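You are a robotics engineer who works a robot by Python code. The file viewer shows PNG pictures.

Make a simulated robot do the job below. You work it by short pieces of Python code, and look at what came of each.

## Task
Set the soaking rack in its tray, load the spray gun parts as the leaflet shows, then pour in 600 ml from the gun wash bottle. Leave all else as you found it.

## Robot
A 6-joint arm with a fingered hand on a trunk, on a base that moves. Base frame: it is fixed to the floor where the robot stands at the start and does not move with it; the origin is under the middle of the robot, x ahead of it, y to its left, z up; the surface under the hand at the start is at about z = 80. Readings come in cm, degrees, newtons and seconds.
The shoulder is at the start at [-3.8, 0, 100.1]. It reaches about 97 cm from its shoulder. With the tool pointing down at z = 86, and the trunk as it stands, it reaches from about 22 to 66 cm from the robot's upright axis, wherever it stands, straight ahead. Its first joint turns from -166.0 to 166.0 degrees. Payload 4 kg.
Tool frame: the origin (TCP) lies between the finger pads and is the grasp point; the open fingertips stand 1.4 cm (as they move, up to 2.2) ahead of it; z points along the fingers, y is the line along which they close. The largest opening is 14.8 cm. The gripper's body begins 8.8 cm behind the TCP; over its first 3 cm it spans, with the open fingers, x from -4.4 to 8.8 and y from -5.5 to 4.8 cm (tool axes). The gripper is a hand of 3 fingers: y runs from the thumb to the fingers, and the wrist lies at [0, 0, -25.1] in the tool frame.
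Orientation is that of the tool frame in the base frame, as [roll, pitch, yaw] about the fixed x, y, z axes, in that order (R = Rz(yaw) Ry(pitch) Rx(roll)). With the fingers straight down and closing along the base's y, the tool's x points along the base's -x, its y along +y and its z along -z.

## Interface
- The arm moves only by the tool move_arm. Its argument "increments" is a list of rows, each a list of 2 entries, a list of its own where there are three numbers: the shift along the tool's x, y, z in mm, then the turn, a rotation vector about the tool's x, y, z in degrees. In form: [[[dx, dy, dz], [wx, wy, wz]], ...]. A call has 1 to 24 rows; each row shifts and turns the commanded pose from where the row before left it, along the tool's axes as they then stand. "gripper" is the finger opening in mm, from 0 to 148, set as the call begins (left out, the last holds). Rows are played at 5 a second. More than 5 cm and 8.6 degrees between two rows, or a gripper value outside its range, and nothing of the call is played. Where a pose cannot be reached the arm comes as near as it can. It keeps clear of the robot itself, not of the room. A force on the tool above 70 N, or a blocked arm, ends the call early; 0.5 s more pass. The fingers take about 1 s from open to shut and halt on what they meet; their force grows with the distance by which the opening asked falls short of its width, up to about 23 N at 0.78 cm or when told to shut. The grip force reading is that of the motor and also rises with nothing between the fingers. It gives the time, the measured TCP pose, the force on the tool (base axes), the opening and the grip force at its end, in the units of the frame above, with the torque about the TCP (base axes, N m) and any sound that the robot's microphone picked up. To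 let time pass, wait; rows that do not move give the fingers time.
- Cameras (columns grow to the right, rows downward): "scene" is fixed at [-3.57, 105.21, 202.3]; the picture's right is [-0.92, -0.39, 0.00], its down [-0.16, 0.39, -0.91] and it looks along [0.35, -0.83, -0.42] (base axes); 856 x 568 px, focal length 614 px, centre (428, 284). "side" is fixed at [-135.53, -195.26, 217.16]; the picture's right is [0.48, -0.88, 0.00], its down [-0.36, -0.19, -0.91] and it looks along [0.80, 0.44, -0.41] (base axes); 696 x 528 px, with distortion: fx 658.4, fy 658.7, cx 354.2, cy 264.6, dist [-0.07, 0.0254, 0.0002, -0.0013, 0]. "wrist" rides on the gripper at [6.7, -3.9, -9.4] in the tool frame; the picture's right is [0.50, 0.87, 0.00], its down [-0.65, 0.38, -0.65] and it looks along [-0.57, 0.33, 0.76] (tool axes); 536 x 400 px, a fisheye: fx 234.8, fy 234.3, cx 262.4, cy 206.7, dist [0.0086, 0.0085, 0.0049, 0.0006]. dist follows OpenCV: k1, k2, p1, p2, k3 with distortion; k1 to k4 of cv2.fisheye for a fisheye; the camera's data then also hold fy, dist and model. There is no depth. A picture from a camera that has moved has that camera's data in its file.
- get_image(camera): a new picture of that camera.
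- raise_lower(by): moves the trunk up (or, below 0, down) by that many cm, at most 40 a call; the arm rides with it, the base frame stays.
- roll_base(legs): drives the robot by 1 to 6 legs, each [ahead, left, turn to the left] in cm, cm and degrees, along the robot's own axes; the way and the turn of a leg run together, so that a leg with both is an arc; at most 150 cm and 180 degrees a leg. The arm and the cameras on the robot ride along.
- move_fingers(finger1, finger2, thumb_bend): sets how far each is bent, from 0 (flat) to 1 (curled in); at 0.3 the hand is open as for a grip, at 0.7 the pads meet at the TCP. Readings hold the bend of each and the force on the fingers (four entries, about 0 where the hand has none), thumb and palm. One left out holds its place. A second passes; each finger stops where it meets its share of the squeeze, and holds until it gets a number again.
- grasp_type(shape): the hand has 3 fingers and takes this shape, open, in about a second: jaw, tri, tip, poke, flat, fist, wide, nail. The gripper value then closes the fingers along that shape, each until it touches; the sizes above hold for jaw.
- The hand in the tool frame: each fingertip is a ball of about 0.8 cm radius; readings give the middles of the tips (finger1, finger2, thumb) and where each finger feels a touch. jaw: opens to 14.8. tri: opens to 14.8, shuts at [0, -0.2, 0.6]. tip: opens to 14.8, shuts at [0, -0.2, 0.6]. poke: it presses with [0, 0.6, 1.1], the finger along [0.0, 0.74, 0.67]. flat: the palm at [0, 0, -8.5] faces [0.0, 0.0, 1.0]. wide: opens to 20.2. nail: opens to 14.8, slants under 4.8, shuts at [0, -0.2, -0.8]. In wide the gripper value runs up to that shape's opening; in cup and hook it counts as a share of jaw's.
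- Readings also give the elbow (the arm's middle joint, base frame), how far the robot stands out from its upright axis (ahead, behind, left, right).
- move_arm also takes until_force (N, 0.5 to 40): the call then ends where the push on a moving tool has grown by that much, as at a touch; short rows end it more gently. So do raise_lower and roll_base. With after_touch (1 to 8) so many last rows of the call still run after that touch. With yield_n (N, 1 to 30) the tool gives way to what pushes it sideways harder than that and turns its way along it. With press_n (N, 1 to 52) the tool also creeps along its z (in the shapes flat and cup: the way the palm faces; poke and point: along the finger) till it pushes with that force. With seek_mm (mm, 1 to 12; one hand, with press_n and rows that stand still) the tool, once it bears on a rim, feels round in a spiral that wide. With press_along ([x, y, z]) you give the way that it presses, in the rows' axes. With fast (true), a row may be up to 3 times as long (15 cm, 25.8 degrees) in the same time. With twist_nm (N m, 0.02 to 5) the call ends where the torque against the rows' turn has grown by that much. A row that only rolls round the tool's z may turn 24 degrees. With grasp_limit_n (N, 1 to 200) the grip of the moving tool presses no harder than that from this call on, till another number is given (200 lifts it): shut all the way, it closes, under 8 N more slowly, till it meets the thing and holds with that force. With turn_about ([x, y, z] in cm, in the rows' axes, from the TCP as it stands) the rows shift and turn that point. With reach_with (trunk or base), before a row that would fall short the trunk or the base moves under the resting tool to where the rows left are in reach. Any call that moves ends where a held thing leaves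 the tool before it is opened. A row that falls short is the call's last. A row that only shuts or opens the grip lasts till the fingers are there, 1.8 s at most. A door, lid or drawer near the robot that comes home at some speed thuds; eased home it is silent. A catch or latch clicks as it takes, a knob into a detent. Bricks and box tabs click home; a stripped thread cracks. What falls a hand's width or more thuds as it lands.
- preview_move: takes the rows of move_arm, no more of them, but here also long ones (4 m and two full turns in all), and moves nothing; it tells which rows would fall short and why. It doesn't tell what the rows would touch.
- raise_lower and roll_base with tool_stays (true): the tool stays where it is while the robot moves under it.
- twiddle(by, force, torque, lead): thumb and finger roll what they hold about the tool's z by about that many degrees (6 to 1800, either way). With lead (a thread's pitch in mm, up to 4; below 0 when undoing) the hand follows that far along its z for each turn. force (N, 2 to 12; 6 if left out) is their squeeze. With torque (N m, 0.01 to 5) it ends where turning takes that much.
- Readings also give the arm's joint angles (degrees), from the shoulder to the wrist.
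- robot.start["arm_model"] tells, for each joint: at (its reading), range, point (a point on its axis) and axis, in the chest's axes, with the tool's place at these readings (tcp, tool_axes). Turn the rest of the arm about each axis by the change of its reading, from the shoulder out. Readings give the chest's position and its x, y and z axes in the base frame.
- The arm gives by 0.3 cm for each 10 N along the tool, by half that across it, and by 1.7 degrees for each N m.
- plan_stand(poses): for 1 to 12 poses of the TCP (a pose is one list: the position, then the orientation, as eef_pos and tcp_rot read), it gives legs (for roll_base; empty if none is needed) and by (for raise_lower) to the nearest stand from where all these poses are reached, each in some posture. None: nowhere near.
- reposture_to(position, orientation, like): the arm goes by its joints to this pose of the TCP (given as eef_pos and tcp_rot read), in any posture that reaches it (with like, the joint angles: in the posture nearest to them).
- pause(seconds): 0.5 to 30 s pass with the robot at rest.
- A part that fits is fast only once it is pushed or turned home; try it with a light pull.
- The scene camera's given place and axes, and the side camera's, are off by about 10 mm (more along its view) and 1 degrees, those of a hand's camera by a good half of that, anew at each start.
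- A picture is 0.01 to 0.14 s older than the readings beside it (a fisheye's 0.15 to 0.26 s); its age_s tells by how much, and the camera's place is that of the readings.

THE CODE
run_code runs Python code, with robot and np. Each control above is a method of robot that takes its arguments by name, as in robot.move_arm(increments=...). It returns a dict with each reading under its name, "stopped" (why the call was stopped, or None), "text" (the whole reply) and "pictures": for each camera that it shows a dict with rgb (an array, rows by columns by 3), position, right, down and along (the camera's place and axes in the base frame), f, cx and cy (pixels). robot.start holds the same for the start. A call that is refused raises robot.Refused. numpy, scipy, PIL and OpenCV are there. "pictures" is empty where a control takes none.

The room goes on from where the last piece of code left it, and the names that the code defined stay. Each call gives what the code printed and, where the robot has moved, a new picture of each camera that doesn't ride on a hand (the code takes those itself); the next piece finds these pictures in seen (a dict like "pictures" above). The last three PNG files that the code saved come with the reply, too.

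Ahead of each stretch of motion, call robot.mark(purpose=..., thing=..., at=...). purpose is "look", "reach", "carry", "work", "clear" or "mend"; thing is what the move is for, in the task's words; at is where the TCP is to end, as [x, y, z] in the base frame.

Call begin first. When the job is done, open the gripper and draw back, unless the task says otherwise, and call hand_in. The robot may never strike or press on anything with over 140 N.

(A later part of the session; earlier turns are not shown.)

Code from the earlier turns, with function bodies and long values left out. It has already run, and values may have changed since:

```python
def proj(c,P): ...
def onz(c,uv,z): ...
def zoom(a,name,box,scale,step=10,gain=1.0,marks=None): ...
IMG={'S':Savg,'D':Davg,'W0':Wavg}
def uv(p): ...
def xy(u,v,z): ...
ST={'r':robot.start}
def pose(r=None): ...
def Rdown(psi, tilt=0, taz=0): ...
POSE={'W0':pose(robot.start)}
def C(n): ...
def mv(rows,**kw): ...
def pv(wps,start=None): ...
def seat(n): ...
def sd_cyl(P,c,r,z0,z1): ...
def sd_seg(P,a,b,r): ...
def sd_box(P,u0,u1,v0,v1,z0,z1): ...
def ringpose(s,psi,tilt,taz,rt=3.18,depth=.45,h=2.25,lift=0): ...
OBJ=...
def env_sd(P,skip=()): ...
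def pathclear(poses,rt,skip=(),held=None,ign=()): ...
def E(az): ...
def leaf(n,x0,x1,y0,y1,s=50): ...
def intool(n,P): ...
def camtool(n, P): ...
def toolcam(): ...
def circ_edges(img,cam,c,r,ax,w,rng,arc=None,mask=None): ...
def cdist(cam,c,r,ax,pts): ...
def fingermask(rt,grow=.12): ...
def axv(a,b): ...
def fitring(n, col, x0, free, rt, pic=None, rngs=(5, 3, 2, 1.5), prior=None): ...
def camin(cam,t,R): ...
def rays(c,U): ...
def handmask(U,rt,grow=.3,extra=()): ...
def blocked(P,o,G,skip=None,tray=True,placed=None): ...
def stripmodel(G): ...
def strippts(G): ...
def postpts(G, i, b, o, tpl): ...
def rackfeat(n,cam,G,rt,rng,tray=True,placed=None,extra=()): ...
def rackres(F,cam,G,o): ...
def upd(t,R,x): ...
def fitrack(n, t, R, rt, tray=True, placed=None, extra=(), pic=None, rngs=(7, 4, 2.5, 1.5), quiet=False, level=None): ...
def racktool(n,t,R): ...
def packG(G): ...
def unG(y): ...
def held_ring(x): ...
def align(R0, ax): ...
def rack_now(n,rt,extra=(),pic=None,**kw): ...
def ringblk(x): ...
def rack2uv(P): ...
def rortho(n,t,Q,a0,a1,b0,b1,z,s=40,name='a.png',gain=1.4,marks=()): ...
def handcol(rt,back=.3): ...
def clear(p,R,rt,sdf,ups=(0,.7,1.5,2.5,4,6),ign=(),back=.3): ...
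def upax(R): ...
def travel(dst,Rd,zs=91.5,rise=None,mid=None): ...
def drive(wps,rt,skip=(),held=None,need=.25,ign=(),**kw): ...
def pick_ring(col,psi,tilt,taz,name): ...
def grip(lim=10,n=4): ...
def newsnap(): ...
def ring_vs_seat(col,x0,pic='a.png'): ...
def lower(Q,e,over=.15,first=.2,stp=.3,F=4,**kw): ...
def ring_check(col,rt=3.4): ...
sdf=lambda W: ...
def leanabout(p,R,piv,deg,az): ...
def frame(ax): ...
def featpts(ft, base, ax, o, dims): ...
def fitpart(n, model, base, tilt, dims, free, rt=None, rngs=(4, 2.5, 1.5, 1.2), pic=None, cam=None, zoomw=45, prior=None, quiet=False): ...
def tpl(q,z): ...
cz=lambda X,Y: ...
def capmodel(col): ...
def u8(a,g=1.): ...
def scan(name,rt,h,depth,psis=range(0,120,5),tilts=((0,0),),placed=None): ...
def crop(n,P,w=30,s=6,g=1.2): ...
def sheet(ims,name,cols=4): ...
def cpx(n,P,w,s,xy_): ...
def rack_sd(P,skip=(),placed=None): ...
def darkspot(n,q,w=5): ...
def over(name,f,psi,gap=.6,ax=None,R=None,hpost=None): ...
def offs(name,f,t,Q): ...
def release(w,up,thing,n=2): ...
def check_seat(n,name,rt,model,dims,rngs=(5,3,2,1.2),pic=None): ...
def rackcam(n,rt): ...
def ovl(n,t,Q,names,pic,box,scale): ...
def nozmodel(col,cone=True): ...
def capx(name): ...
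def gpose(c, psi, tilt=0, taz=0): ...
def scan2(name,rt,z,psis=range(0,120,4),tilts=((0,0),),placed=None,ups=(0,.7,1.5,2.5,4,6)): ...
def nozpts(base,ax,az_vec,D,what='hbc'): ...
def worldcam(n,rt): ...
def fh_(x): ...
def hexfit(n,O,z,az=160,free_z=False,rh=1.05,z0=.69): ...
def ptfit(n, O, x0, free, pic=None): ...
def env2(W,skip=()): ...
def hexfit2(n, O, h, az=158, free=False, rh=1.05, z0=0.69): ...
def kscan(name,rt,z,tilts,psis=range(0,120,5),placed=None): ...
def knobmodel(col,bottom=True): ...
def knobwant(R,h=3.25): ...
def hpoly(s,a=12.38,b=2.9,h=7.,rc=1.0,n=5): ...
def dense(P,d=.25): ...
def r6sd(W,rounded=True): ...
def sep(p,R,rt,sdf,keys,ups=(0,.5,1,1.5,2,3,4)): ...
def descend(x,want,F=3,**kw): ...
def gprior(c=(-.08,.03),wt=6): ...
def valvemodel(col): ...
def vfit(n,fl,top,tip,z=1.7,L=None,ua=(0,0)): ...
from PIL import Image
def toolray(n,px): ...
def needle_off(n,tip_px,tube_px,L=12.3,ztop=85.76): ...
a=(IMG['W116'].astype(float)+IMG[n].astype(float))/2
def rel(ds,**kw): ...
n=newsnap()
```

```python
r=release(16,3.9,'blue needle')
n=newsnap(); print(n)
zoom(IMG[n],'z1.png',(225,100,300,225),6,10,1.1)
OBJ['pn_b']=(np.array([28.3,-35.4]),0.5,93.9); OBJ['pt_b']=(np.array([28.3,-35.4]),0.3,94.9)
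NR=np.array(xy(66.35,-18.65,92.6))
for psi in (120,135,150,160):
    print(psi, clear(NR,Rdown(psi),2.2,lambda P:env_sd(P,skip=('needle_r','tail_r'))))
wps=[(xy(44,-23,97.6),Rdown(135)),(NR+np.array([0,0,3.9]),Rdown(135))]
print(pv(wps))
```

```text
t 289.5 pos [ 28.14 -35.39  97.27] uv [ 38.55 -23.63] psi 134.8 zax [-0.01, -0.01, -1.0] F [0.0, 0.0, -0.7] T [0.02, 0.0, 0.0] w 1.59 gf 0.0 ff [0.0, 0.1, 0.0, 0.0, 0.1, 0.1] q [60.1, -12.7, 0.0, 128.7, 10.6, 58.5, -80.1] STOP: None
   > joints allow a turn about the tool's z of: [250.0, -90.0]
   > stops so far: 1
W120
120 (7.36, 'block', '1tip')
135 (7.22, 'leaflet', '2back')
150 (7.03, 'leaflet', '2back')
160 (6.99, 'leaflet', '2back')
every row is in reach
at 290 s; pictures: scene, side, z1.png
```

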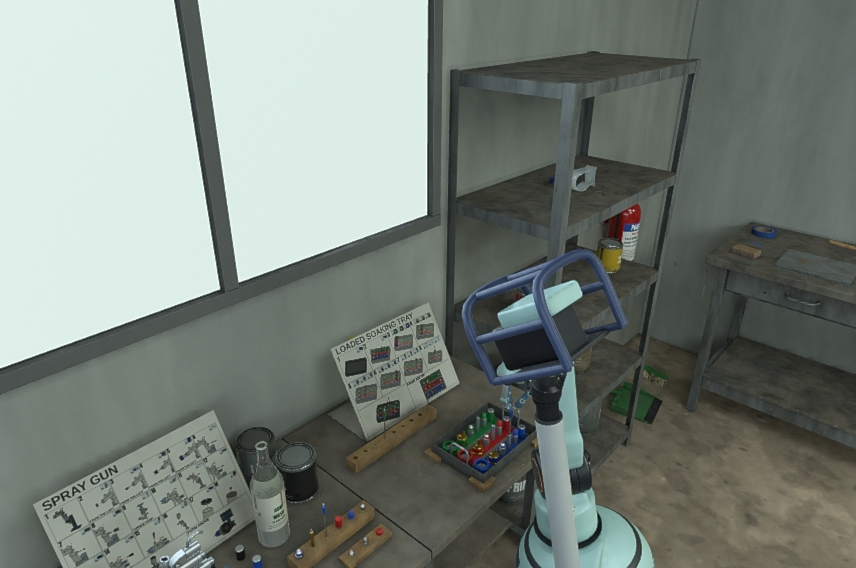

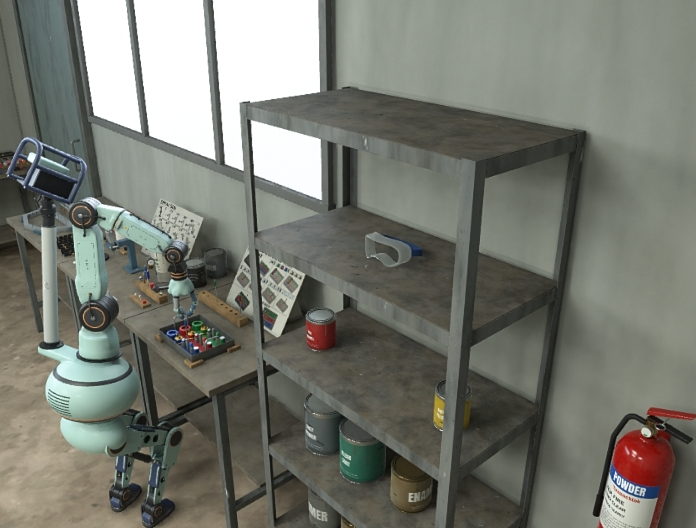

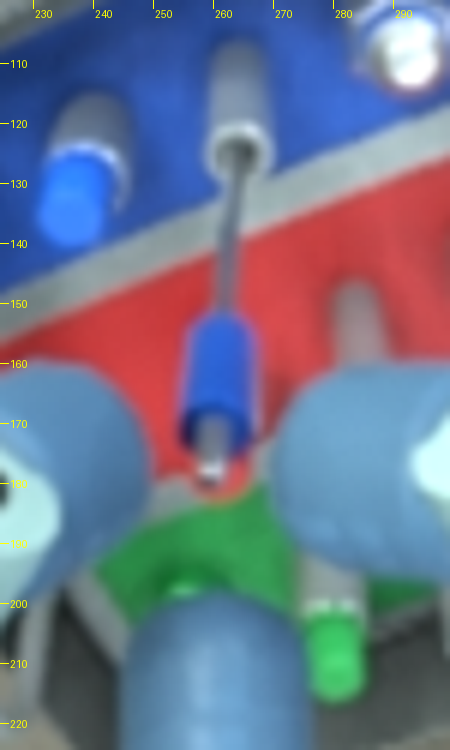

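```python
robot.mark(purpose='reach',thing='red needle',at=[float(x) for x in NR])
wps=[(xy(42,-23.2,98.0),Rdown(137)),(xy(60,-19.5,97.6),Rdown(148)),(NR+np.array([0,0,4.0]),Rdown(150))]
r=drive(wps,2.25,gripper=24,extra=3)
n=newsnap(); print(n)
c=C(n)
mk=[proj(c,np.array(xy(66.33,-18.75,83.4)))[0],proj(c,np.array(xy(66.17,-18.34,93.05)))[0],proj(c,np.array(xy(66.15,-18.3,94.05)))[0]]
zoom(IMG[n],'z1.png',(225,105,305,195),10,10,1.2,marks=mk)
```

```text
clearance (1.06, 'tail_r', '2tip', 7) rows 9
t 292.0 pos [ 56.2  -40.28  96.63] uv [ 66.59 -18.63] psi 149.9 zax [0.0, -0.004, -1.0] F [0.4, 0.2, -0.4] T [0.01, 0.04, 0.03] w 2.42 gf 0.1 ff [0.0, 0.0, 0.0, 0.0, 0.1, 0.0] q [35.4, 19.5, 0.0, 82.9, 6.9, 68.3, -67.5] STOP: None
   > mean force: [0.11, -0.51, 0.19]
   > joints allow a turn about the tool's z of: [240.0, -100.0]
   > stops so far: 1
W121
at 292 s; pictures: scene, side, z1.png
```

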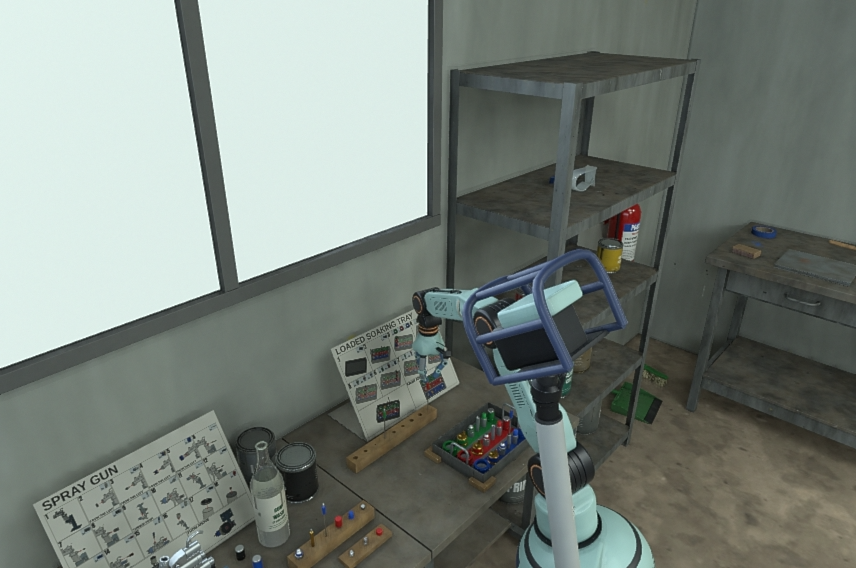

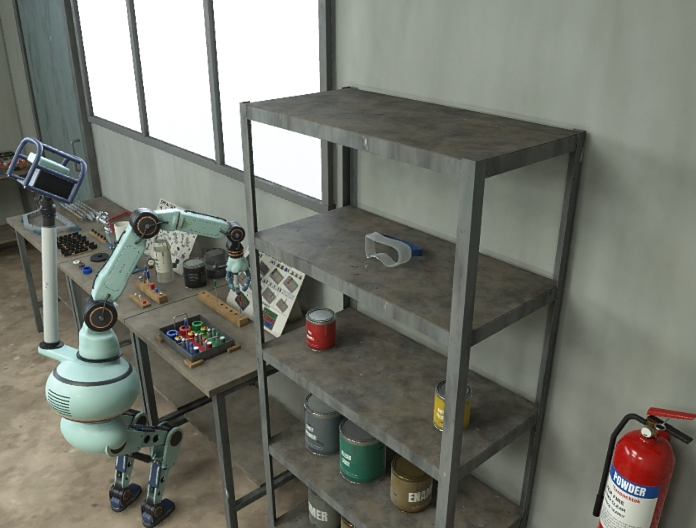

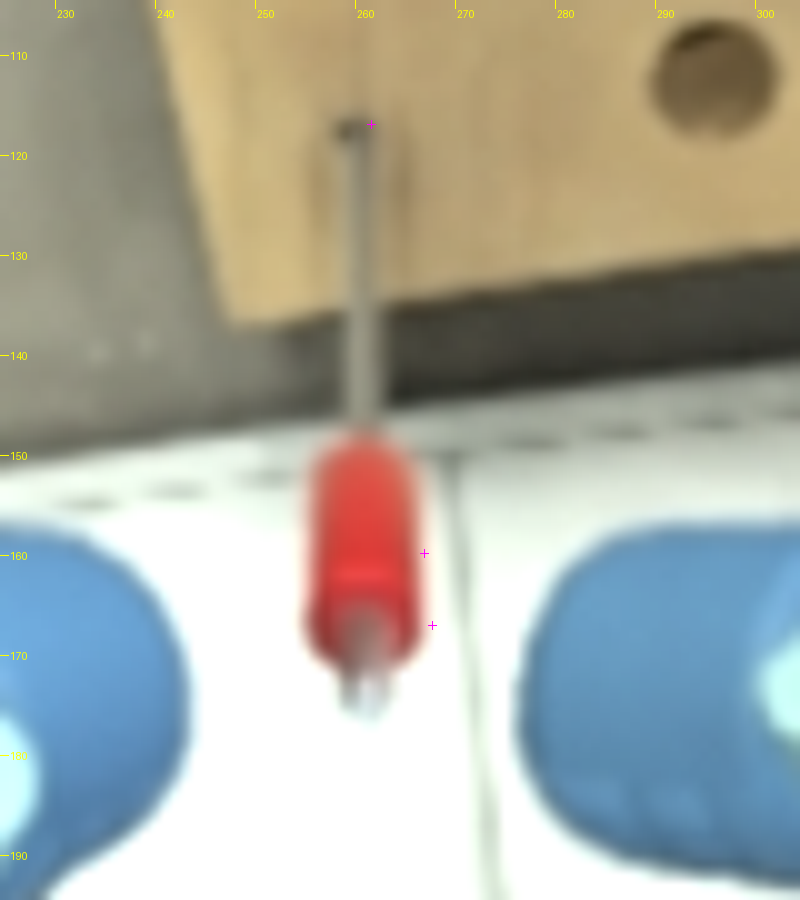

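```python
H=onz(c,(259.9,117.7),83.4); S=onz(c,(260.8,166),93.05); print(np.round(H,2),np.round(S,2))
p,R=pose()
tgt=np.array([*(0.7*H[:2]+0.3*S[:2]),92.6]); print(tgt, tgt-p)
robot.mark(purpose='reach',thing='red needle',at=[float(x) for x in tgt])
d=tgt-p
r=rel([(d[0],d[1],-1.3),(0,0,-1.5),(0,0,d[2]+2.8),(0,0,0)])
r=grip(8.5)
n=newsnap(); print(n)
zoom(IMG[n],'z1.png',(225,115,305,225),8,10,1.2)
ff=ST['r']['finger forces']; print(ff)
if min(ff[0],ff[1],ff[4])>4:
    for k in ('needle_r','tail_r'): OBJ.pop(k)
    robot.mark(purpose='carry',thing='red needle',at=[33.8,-37.3,93.4])
    r=rel([(0,0,.8),(0,0,1.5),(0,0,1.7),(0,0,1.7),(0,0,0),(0,0,0)])
    n=newsnap(); print(n)
    zoom(IMG[n],'z2.png',(225,105,305,225),8,10,1.2)
```

```text
[ 55.9  -40.51  83.4 ] [ 56.13 -40.48  93.05]
[ 55.97 -40.5   92.6 ] [-0.23 -0.22 -4.03]
t 293.1 pos [ 55.94 -40.39  92.61] uv [ 66.38 -18.82] psi 149.9 zax [0.0, -0.004, -1.0] F [0.1, -0.3, -1.0] T [-0.02, 0.0, 0.01] w 2.42 gf 0.1 ff [0.0, 0.1, 0.0, 0.0, 0.0, 0.0] q [35.3, 21.5, 0.0, 86.7, 7.2, 62.6, -68.1] STOP: None
   > joints allow a turn about the tool's z of: [240.0, -100.0]
   > stops so far: 1
t 295.1 pos [ 55.94 -40.39  92.62] uv [ 66.38 -18.82] psi 149.9 zax [0.002, -0.003, -1.0] F [-0.6, 0.7, 0.2] T [0.0, 0.03, 0.0] w 0.42 gf 8.1 ff [6.9, 7.1, 0.0, 0.0, 4.2, 0.1] q [35.3, 21.4, 0.0, 86.8, 7.2, 62.6, -68.2] STOP: None
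   > mean force: [-0.06, -0.12, 0.07]
   > touch: [[0.53, 0.42, 0.52], [-0.45, 0.38, 0.51], [-0.01, -0.02, 0.49]]
   > joints allow a turn about the tool's z of: [240.0, -100.0]
   > stops so far: 1
[[0.97, 0.41, 0.5], [-1.0, 0.37, 0.5], [-0.02, -0.57, 0.38]]
W122
[6.9, 7.1, 0.0, 0.0, 4.2, 0.1]
t 296.4 pos [ 55.86 -40.48  98.33] uv [ 66.34 -18.93] psi 149.9 zax [0.0, -0.004, -1.0] F [0.8, 0.0, -0.7] T [-0.01, 0.02, 0.02] w 0.44 gf 8.6 ff [7.2, 7.0, 0.0, 0.0, 4.7, 0.0] q [36.0, 18.6, 0.0, 81.5, 6.9, 70.6, -67.8] STOP: None
   > mean force: [0.32, 0.09, 0.46]
   > touch: [[0.39, 0.37, 0.43], [-0.4, 0.41, 0.6], [0.04, -0.01, 0.48]]
   > joints allow a turn about the tool's z of: [240.0, -100.0]
   > stops so far: 1
W123
at 296 s; pictures: scene, side, z1.png, z2.png
```

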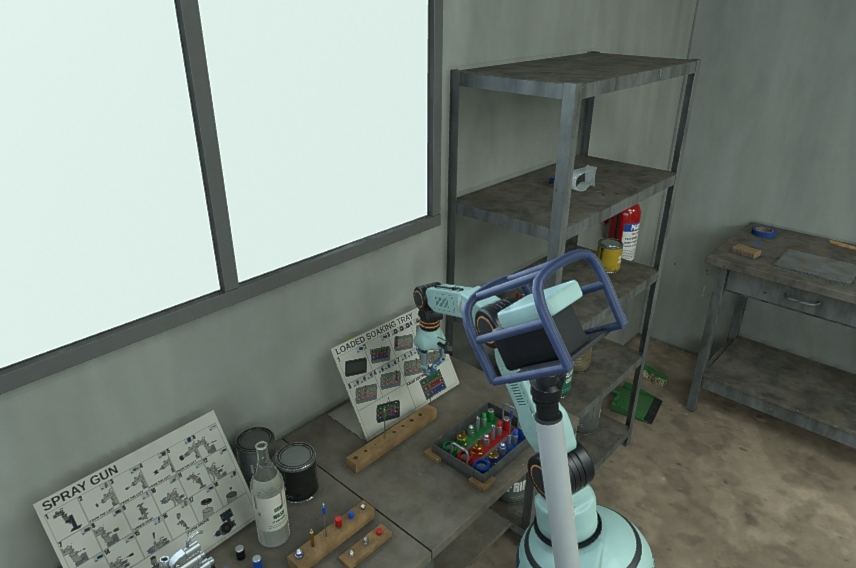

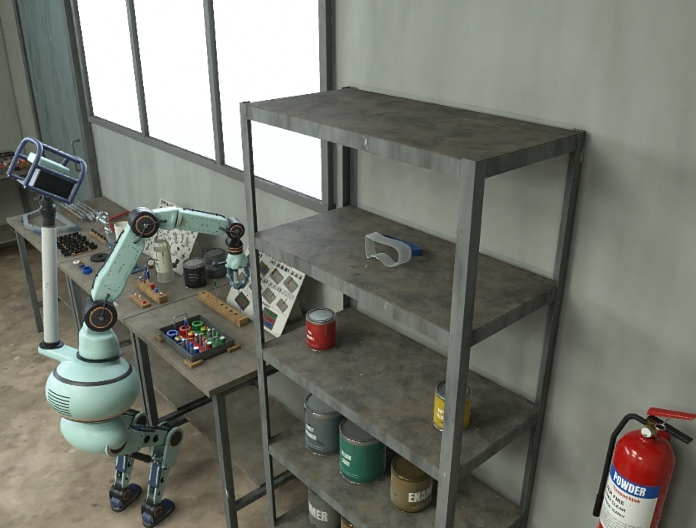

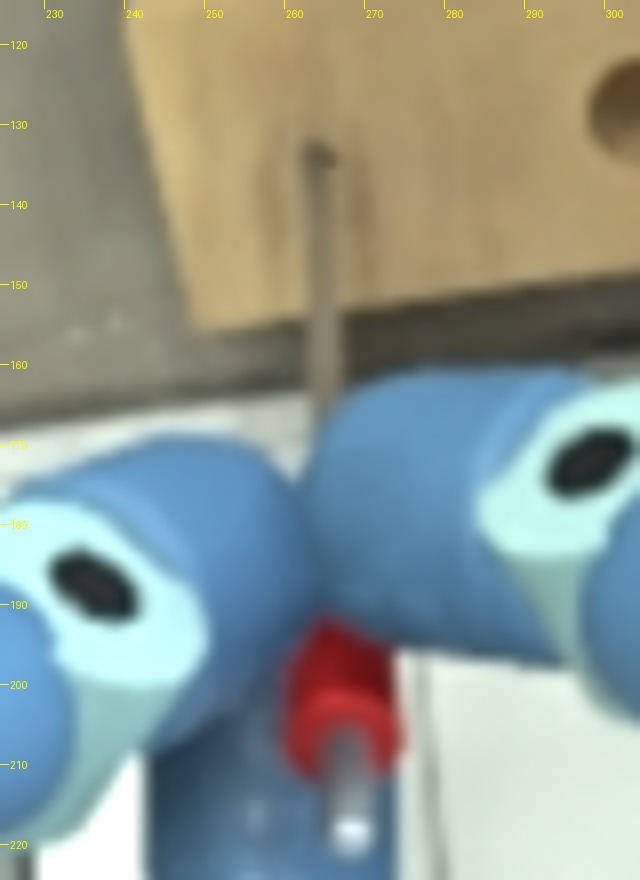

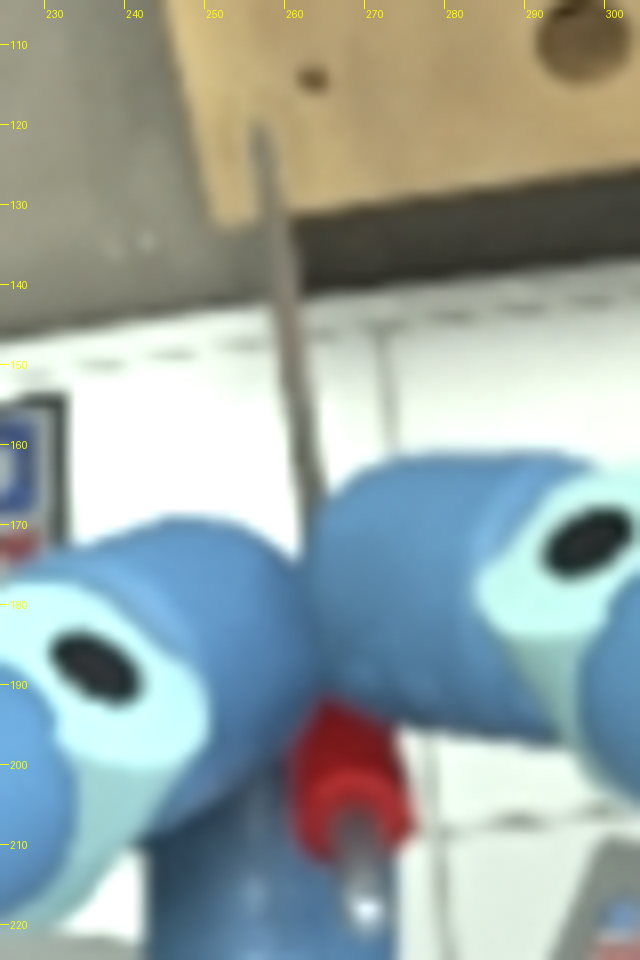

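```python
o,d=toolray('W123',(256.7,119.5)); f=o+d*(12.35-o[2])/d[2]; print('tip',f)
o,d=toolray('W123',(268.6,206)); s=o+d*(-0.44-o[2])/d[2]; print('sleeve top',s)
o,d=toolray('W123',(270.3,218)); t_=o+d*(-1.44-o[2])/d[2]; print('tail',t_)
o,d=toolray('W122',(267,205.3)); print('sleeve top before',o+d*(-0.44-o[2])/d[2])
ax=f-s; ax/=np.linalg.norm(ax); print(ax,np.degrees(np.arccos(ax[2])))
print(ST['r']['fingertips'])
T,RT=over('r4',f,150,gap=0.8,ax=-ax); print(T,RT@ax)
```

```text
tip [-0.02 -0.55 12.35]
sleeve top [-0.03  0.49 -0.44]
tail [ 0.01  0.54 -1.44]
sleeve top before [-0.11  0.34 -0.44]
[ 0.   -0.08  1.  ] 4.628350088552961
[[0.97, 0.41, 0.5], [-1.0, 0.37, 0.5], [-0.02, -0.57, 0.38]]
[ 33.49 -37.48  98.91] [-0. -0. -1.]
at 296 s; pictures: none, as the robot has not moved
```

```python
T=T+np.array([-.15,0,0])
held=[(s+(f-s)*k,0.15) for k in (1,.85,.7,.5,.3)]
wps=[(xy(60,-20.3,99.8),Rdown(150)),(xy(48.5,-23.0,99.9),RT),(T,RT)]
robot.mark(purpose='carry',thing='red needle',at=[33.4,-37.5,93.4])
r=drive(wps,1.2,held=held,extra=3,step=3.5)
n=newsnap(); print(n)
zoom(IMG[n],'z1.png',(225,95,305,225),7,10,1.1)
zoom(IMG[n],'z2.png',(243,105,273,135),28,5,1.0)
```

```text
clearance (0.65, 'r4', 'held', 7) rows 8
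t 298.7 pos [ 33.22 -37.61  98.85] uv [ 44.08 -23.98] psi 149.9 zax [0.071, 0.041, -0.997] F [0.3, -0.5, 0.5] T [0.01, -0.01, -0.02] w 0.35 gf 8.6 ff [7.3, 7.0, 0.0, 0.0, 4.5, 0.0] q [59.2, -6.9, 0.0, 119.8, 16.5, 62.1, -96.7] STOP: None
   > mean force: [-0.07, -0.24, -0.26]
   > touch: [[0.37, 0.36, 0.47], [-0.43, 0.42, 0.46], [-0.01, -0.02, 0.48]]
   > joints allow a turn about the tool's z of: [270.0, -70.0]
   > stops so far: 1
W124
at 299 s; pictures: scene, side, z1.png, z2.png
```

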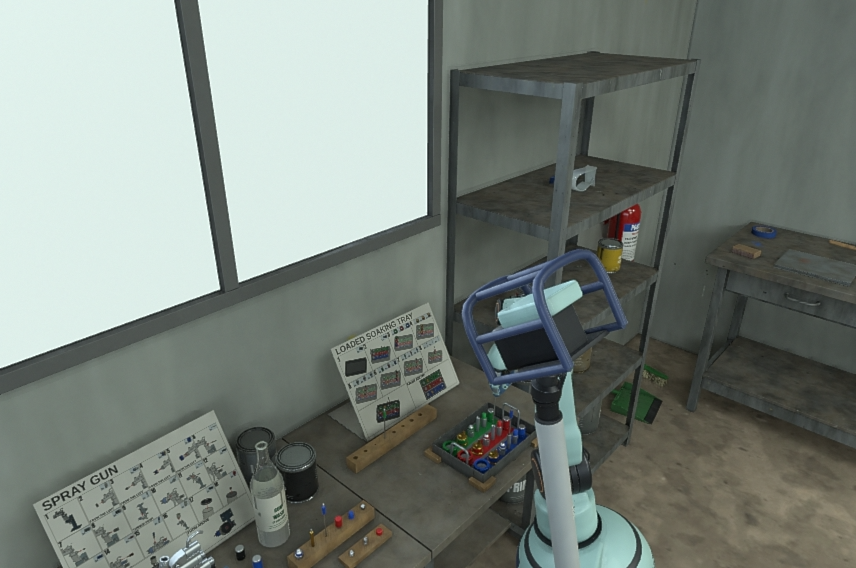

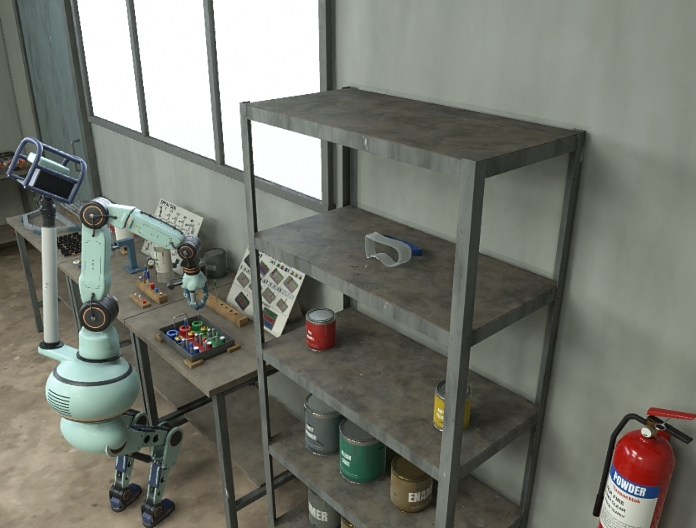

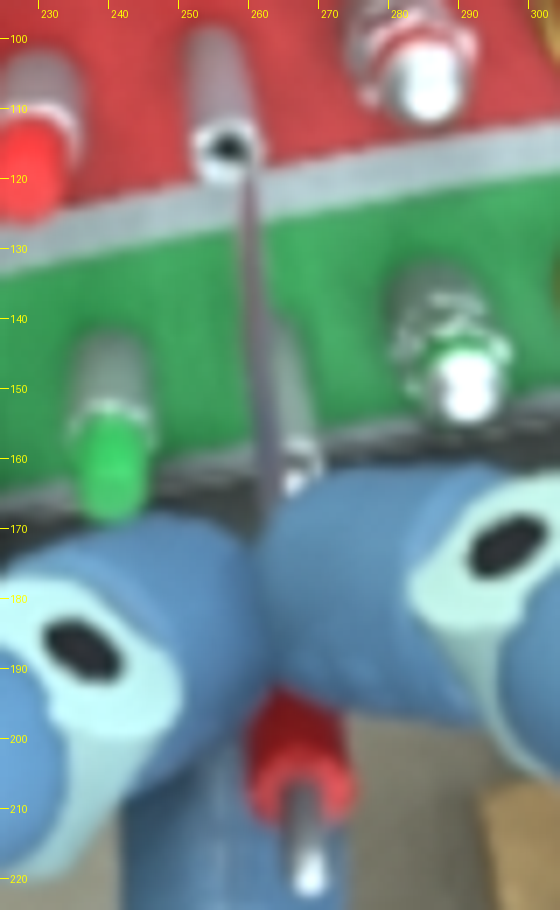

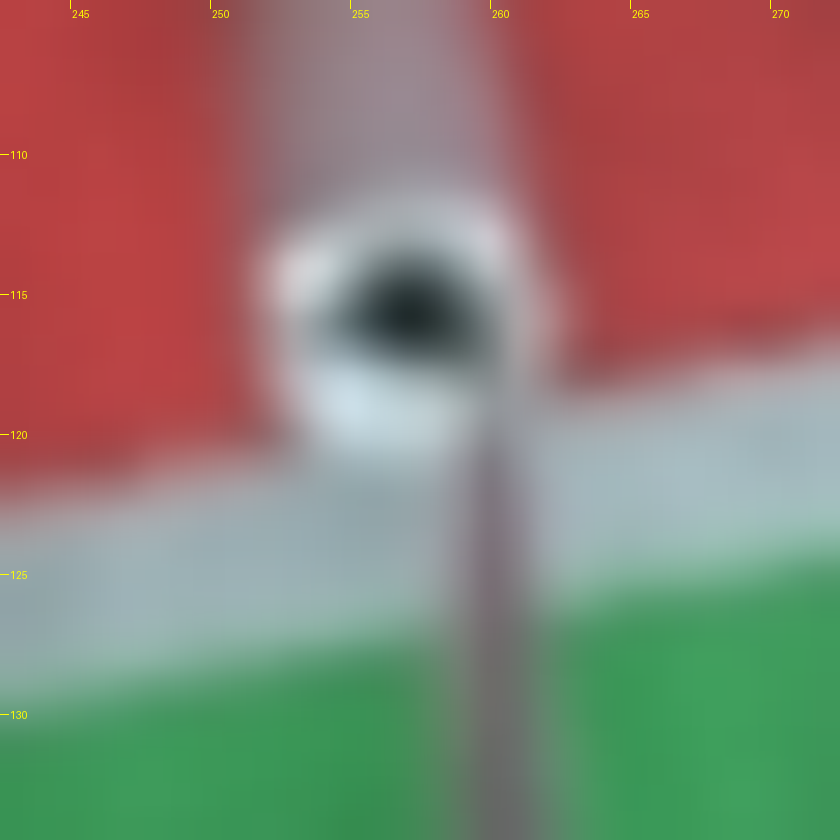

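```python
f,tip,tb=needle_off('W124',(259.9,118.3),(257.1,116.2),L=12.35)
e=tb-tip
r=rel([(e[0],e[1],-.15),(0,0,-.25),(0,0,-.35),(0,0,-.35),(0,0,-.4),(0,0,0),(0,0,0)],until_force=2.0)
n=newsnap(); print(n)
zoom(IMG[n],'z1.png',(225,95,305,225),7,10,1.1)
zoom(IMG[n],'z2.png',(245,106,275,136),28,5,1.0)
```

```text
f [ 0.04 -0.31 12.35] tip [ 33.81 -37.22  86.52] tube [ 33.73 -37.46  85.76] err [-0.07 -0.23 -0.76]
t 300.4 pos [ 33.26 -37.79  97.35] uv [ 44.18 -24.14] psi 149.9 zax [0.072, 0.039, -0.997] F [0.3, 0.0, 0.2] T [-0.01, -0.01, 0.02] w 0.35 gf 7.6 ff [7.5, 7.3, 0.0, 0.0, 4.3, 0.0] q [58.8, -5.8, 0.0, 121.3, 16.9, 59.6, -97.2] STOP: None
   > mean force: [0.16, -0.35, -0.27]
   > touch: [[0.44, 0.24, 0.54], [-0.41, 0.45, 0.54], [-0.03, -0.05, 0.48]]
   > joints allow a turn about the tool's z of: [270.0, -70.0]
   > stops so far: 1
W125
at 300 s; pictures: scene, side, z1.png, z2.png
```

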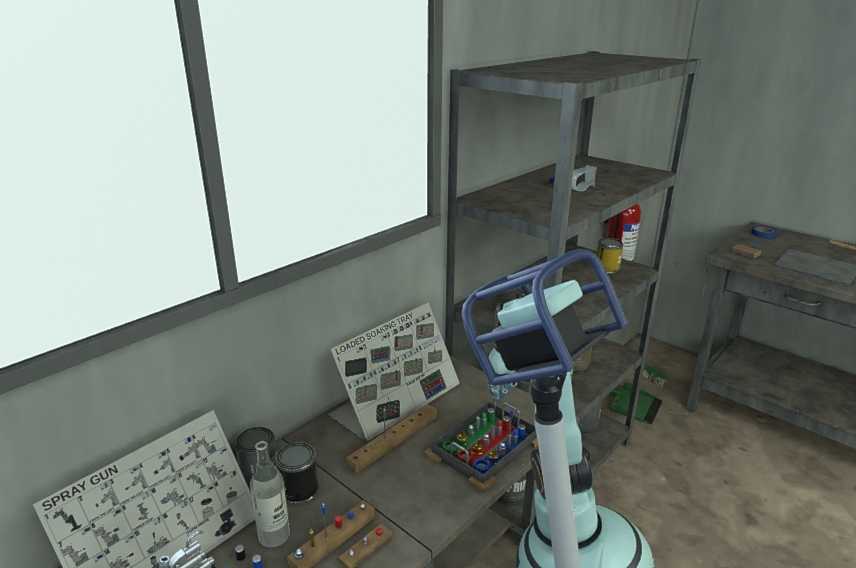

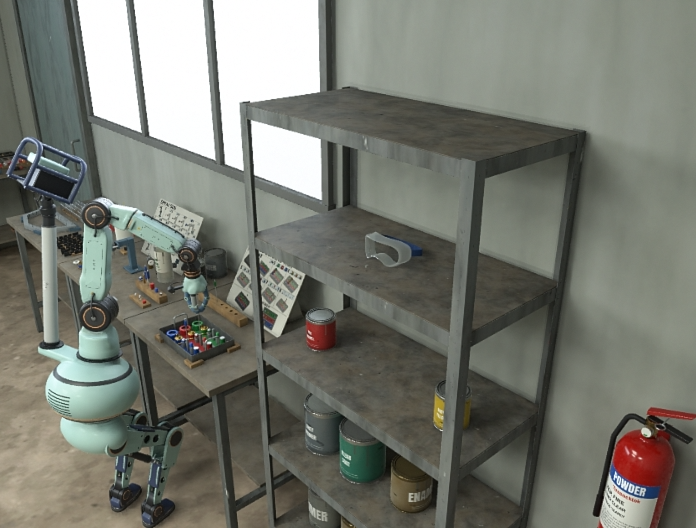

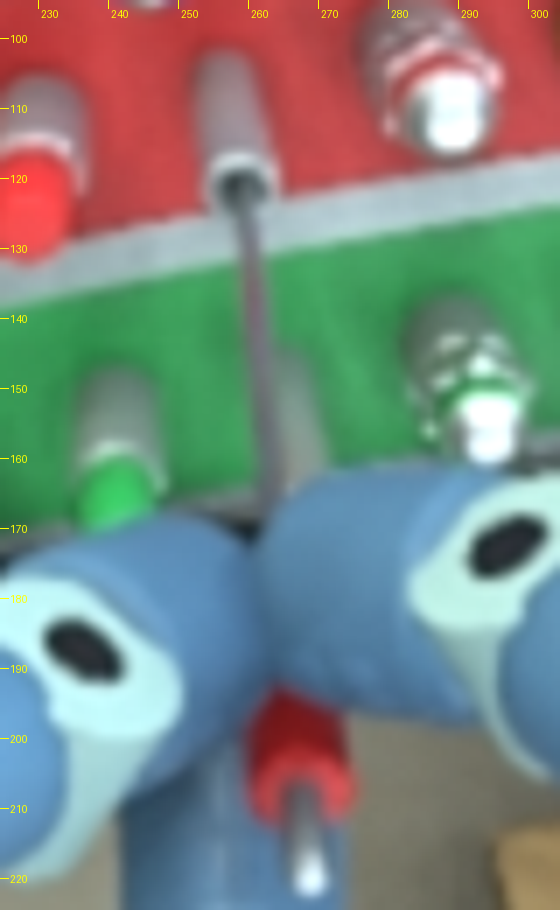

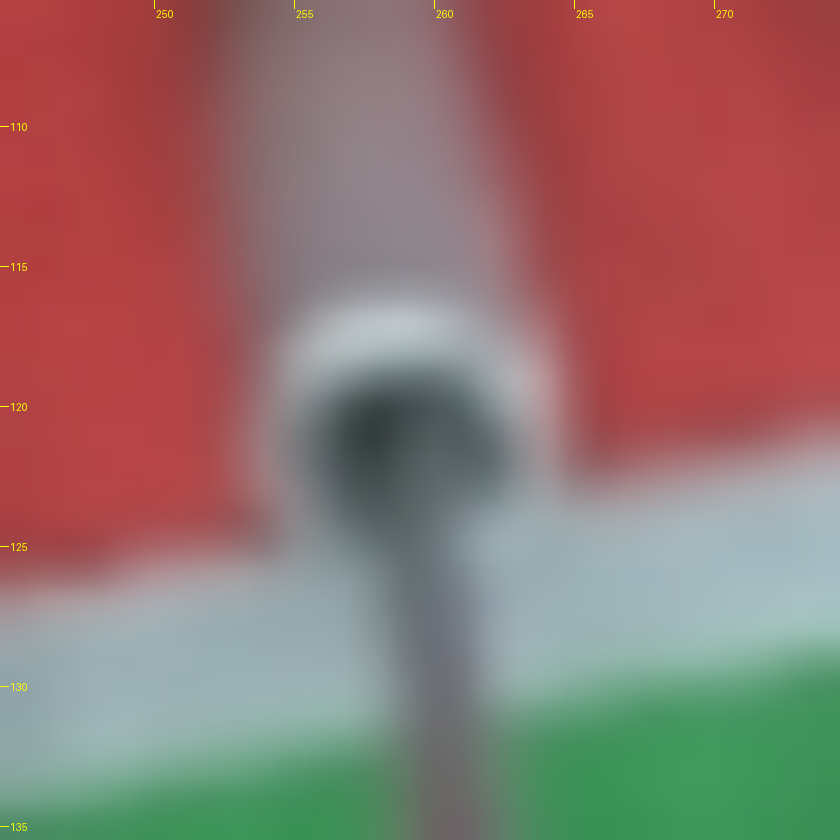

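```python
r=rel([(.01,.015,-.5)]*7+[(0,0,-.3)]*3+[(0,0,0)]*2,until_force=2.5)
n=newsnap(); print(n)
zoom(IMG[n],'z1.png',(225,100,300,225),8,10,1.1)
```

```text
t 303.1 pos [ 33.35 -37.71  93.28] uv [ 44.24 -24.03] psi 149.9 zax [0.072, 0.039, -0.997] F [-0.6, -0.4, 0.6] T [0.02, -0.03, 0.0] w 0.36 gf 7.9 ff [8.1, 8.2, 0.0, 0.1, 4.5, 0.0] q [57.4, -2.6, 0.0, 125.2, 18.2, 52.5, -98.3] STOP: stopped in row 11: the force on the tool changed by as much as was asked; the commanded pose now lies on the row's line, as far along as the tool got
   > touch: [[0.5, 0.3, 0.51], [-0.39, 0.26, 0.52], [-0.05, 0.01, 0.5]]
   > joints allow a turn about the tool's z of: [270.0, -70.0]
   > stops so far: 1
   > stopped in row 11: the force on the tool changed by as much as was asked; the commanded pose now lies on the row's line, as far along as the tool got
W126
at 303 s; pictures: scene, side, z1.png
```

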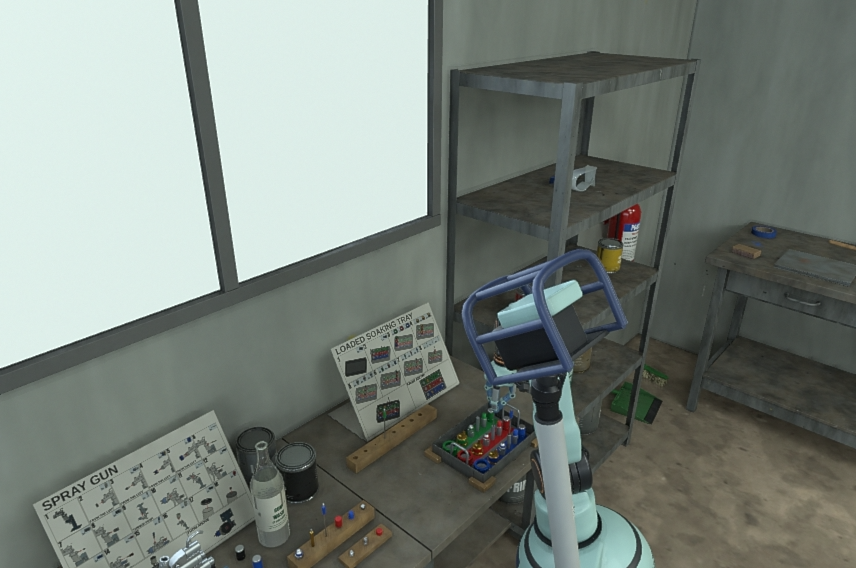

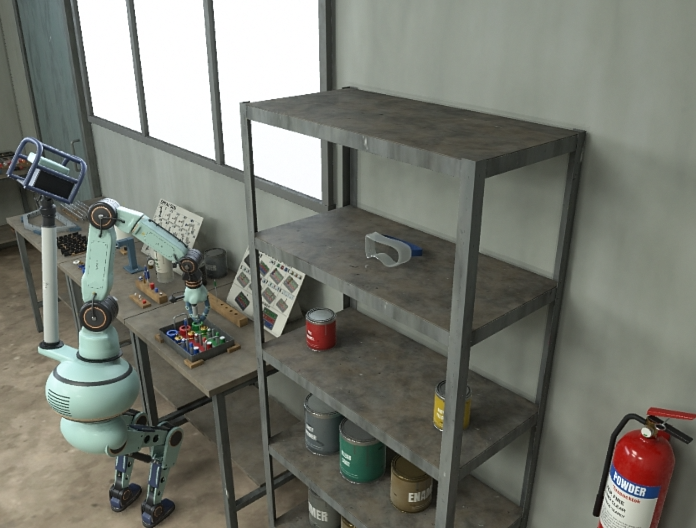

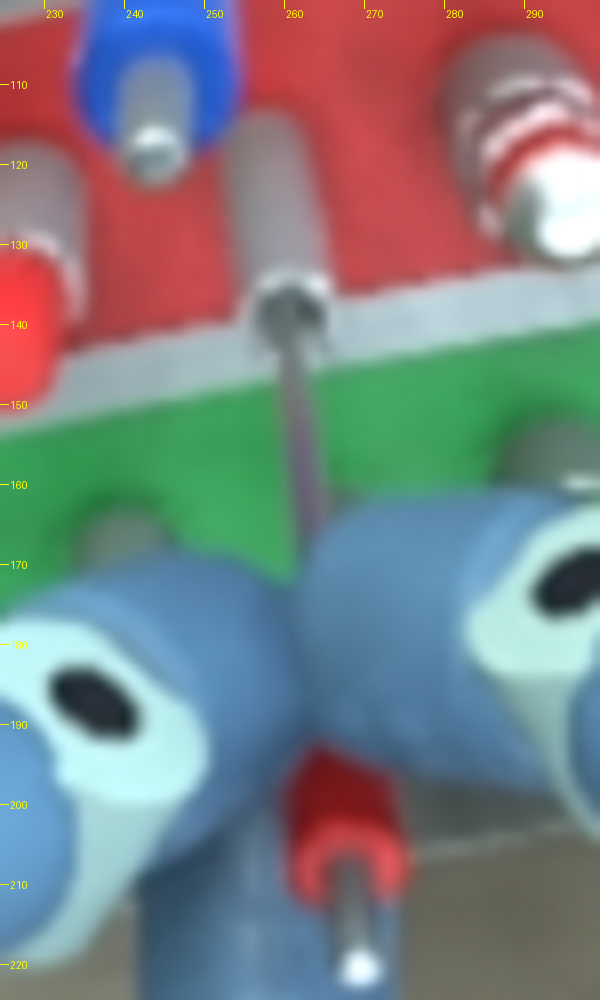

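```python
r=release(20,4.1,'red needle')
n=newsnap(); print(n)
zoom(IMG[n],'z1.png',(215,70,305,205),6,10,1.1)
OBJ['pn_r']=(np.array([33.73,-37.46]),0.5,93.9); OBJ['pt_r']=(np.array([33.73,-37.46]),0.3,94.9)
g1=onz(C('W115'),(233.6,130.4),83.4); print(np.round(g1,2),np.round(uv(g1),2))
NG=np.array([g1[0]+.05,g1[1],92.6])
wps=[(xy(47.5,-22.5,98.0),Rdown(149,2.5,30)),(xy(61,-5,97.8),Rdown(142)),(NG+np.array([0,0,4.0]),Rdown(140))]
print(pv(wps))
```

```text
t 305.1 pos [ 33.52 -37.74  97.36] uv [ 44.41 -24.  ] psi 149.8 zax [0.075, 0.041, -0.996] F [0.6, 0.9, 0.4] T [0.01, 0.01, -0.01] w 1.92 gf 0.0 ff [0.0, 0.0, 0.1, 0.0, 0.0, 0.0] q [58.5, -5.8, 0.0, 121.3, 16.9, 59.3, -96.9] STOP: None
   > joints allow a turn about the tool's z of: [270.0, -70.0]
   > stops so far: 1
W127
[ 62.46 -22.48  83.4 ] [66.38  0.24 83.4 ]
every row is in reach
at 305 s; pictures: scene, side, z1.png
```

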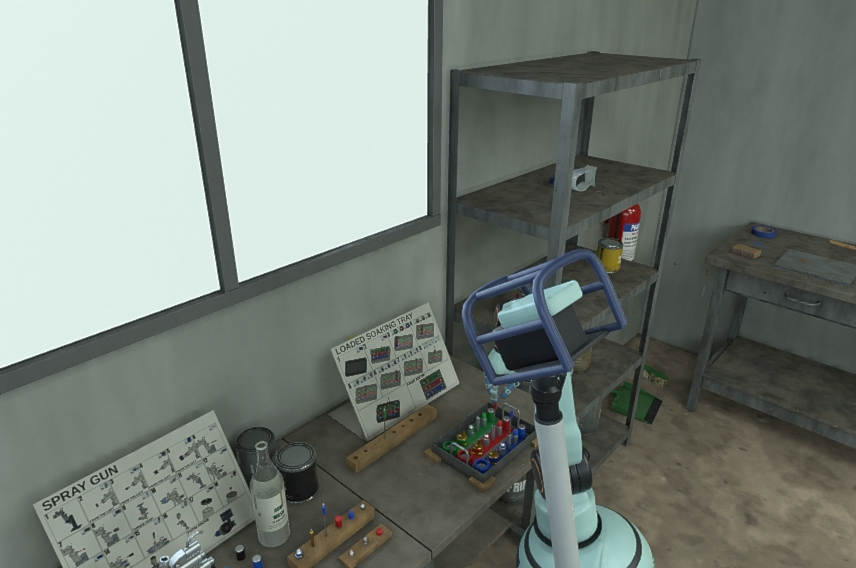

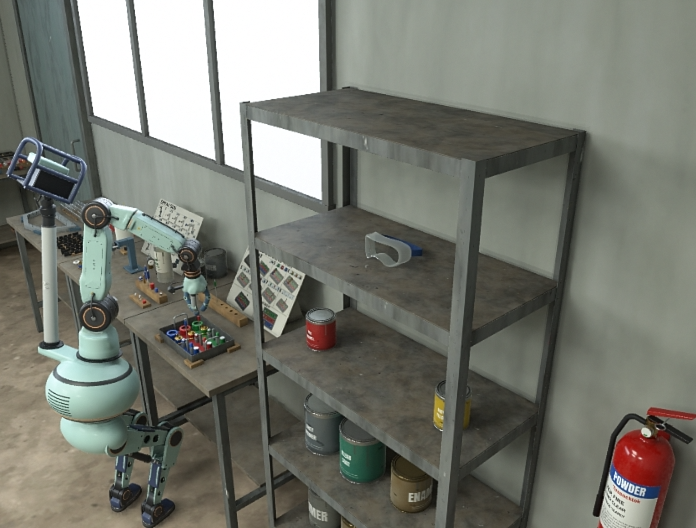

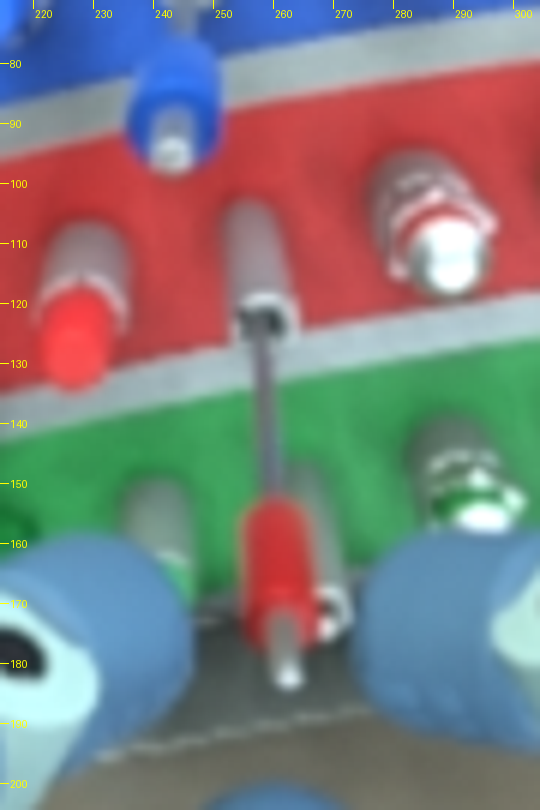

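```python
robot.mark(purpose='reach',thing='green needle',at=[float(x) for x in NG])
r=drive(wps,2.25,gripper=24,extra=3)
n=newsnap(); print(n)
c=C(n)
zoom(IMG[n],'z1.png',(225,105,305,195),10,10,1.2)
Image.fromarray(u8(IMG[n])).resize((1072,800),Image.LANCZOS).save('w.png')
```

```text
clearance (1.1, 'pt_r', 'ttip', 0) rows 10
t 307.8 pos [ 62.28 -22.39  96.56] uv [66.18  0.26] psi 140.4 zax [0.0, 0.0, -1.0] F [-0.3, -0.2, 0.1] T [0.02, -0.02, 0.0] w 2.3 gf 0.0 ff [0.0, 0.1, 0.1, 0.0, 0.0, 0.1] q [13.7, 16.4, 0.0, 85.5, 2.9, 67.2, -35.1] STOP: None
   > mean force: [0.42, -0.09, -0.23]
   > joints allow a turn about the tool's z of: [200.0, -130.0]
   > stops so far: 1
W128
at 308 s; pictures: scene, side, z1.png, w.png
```

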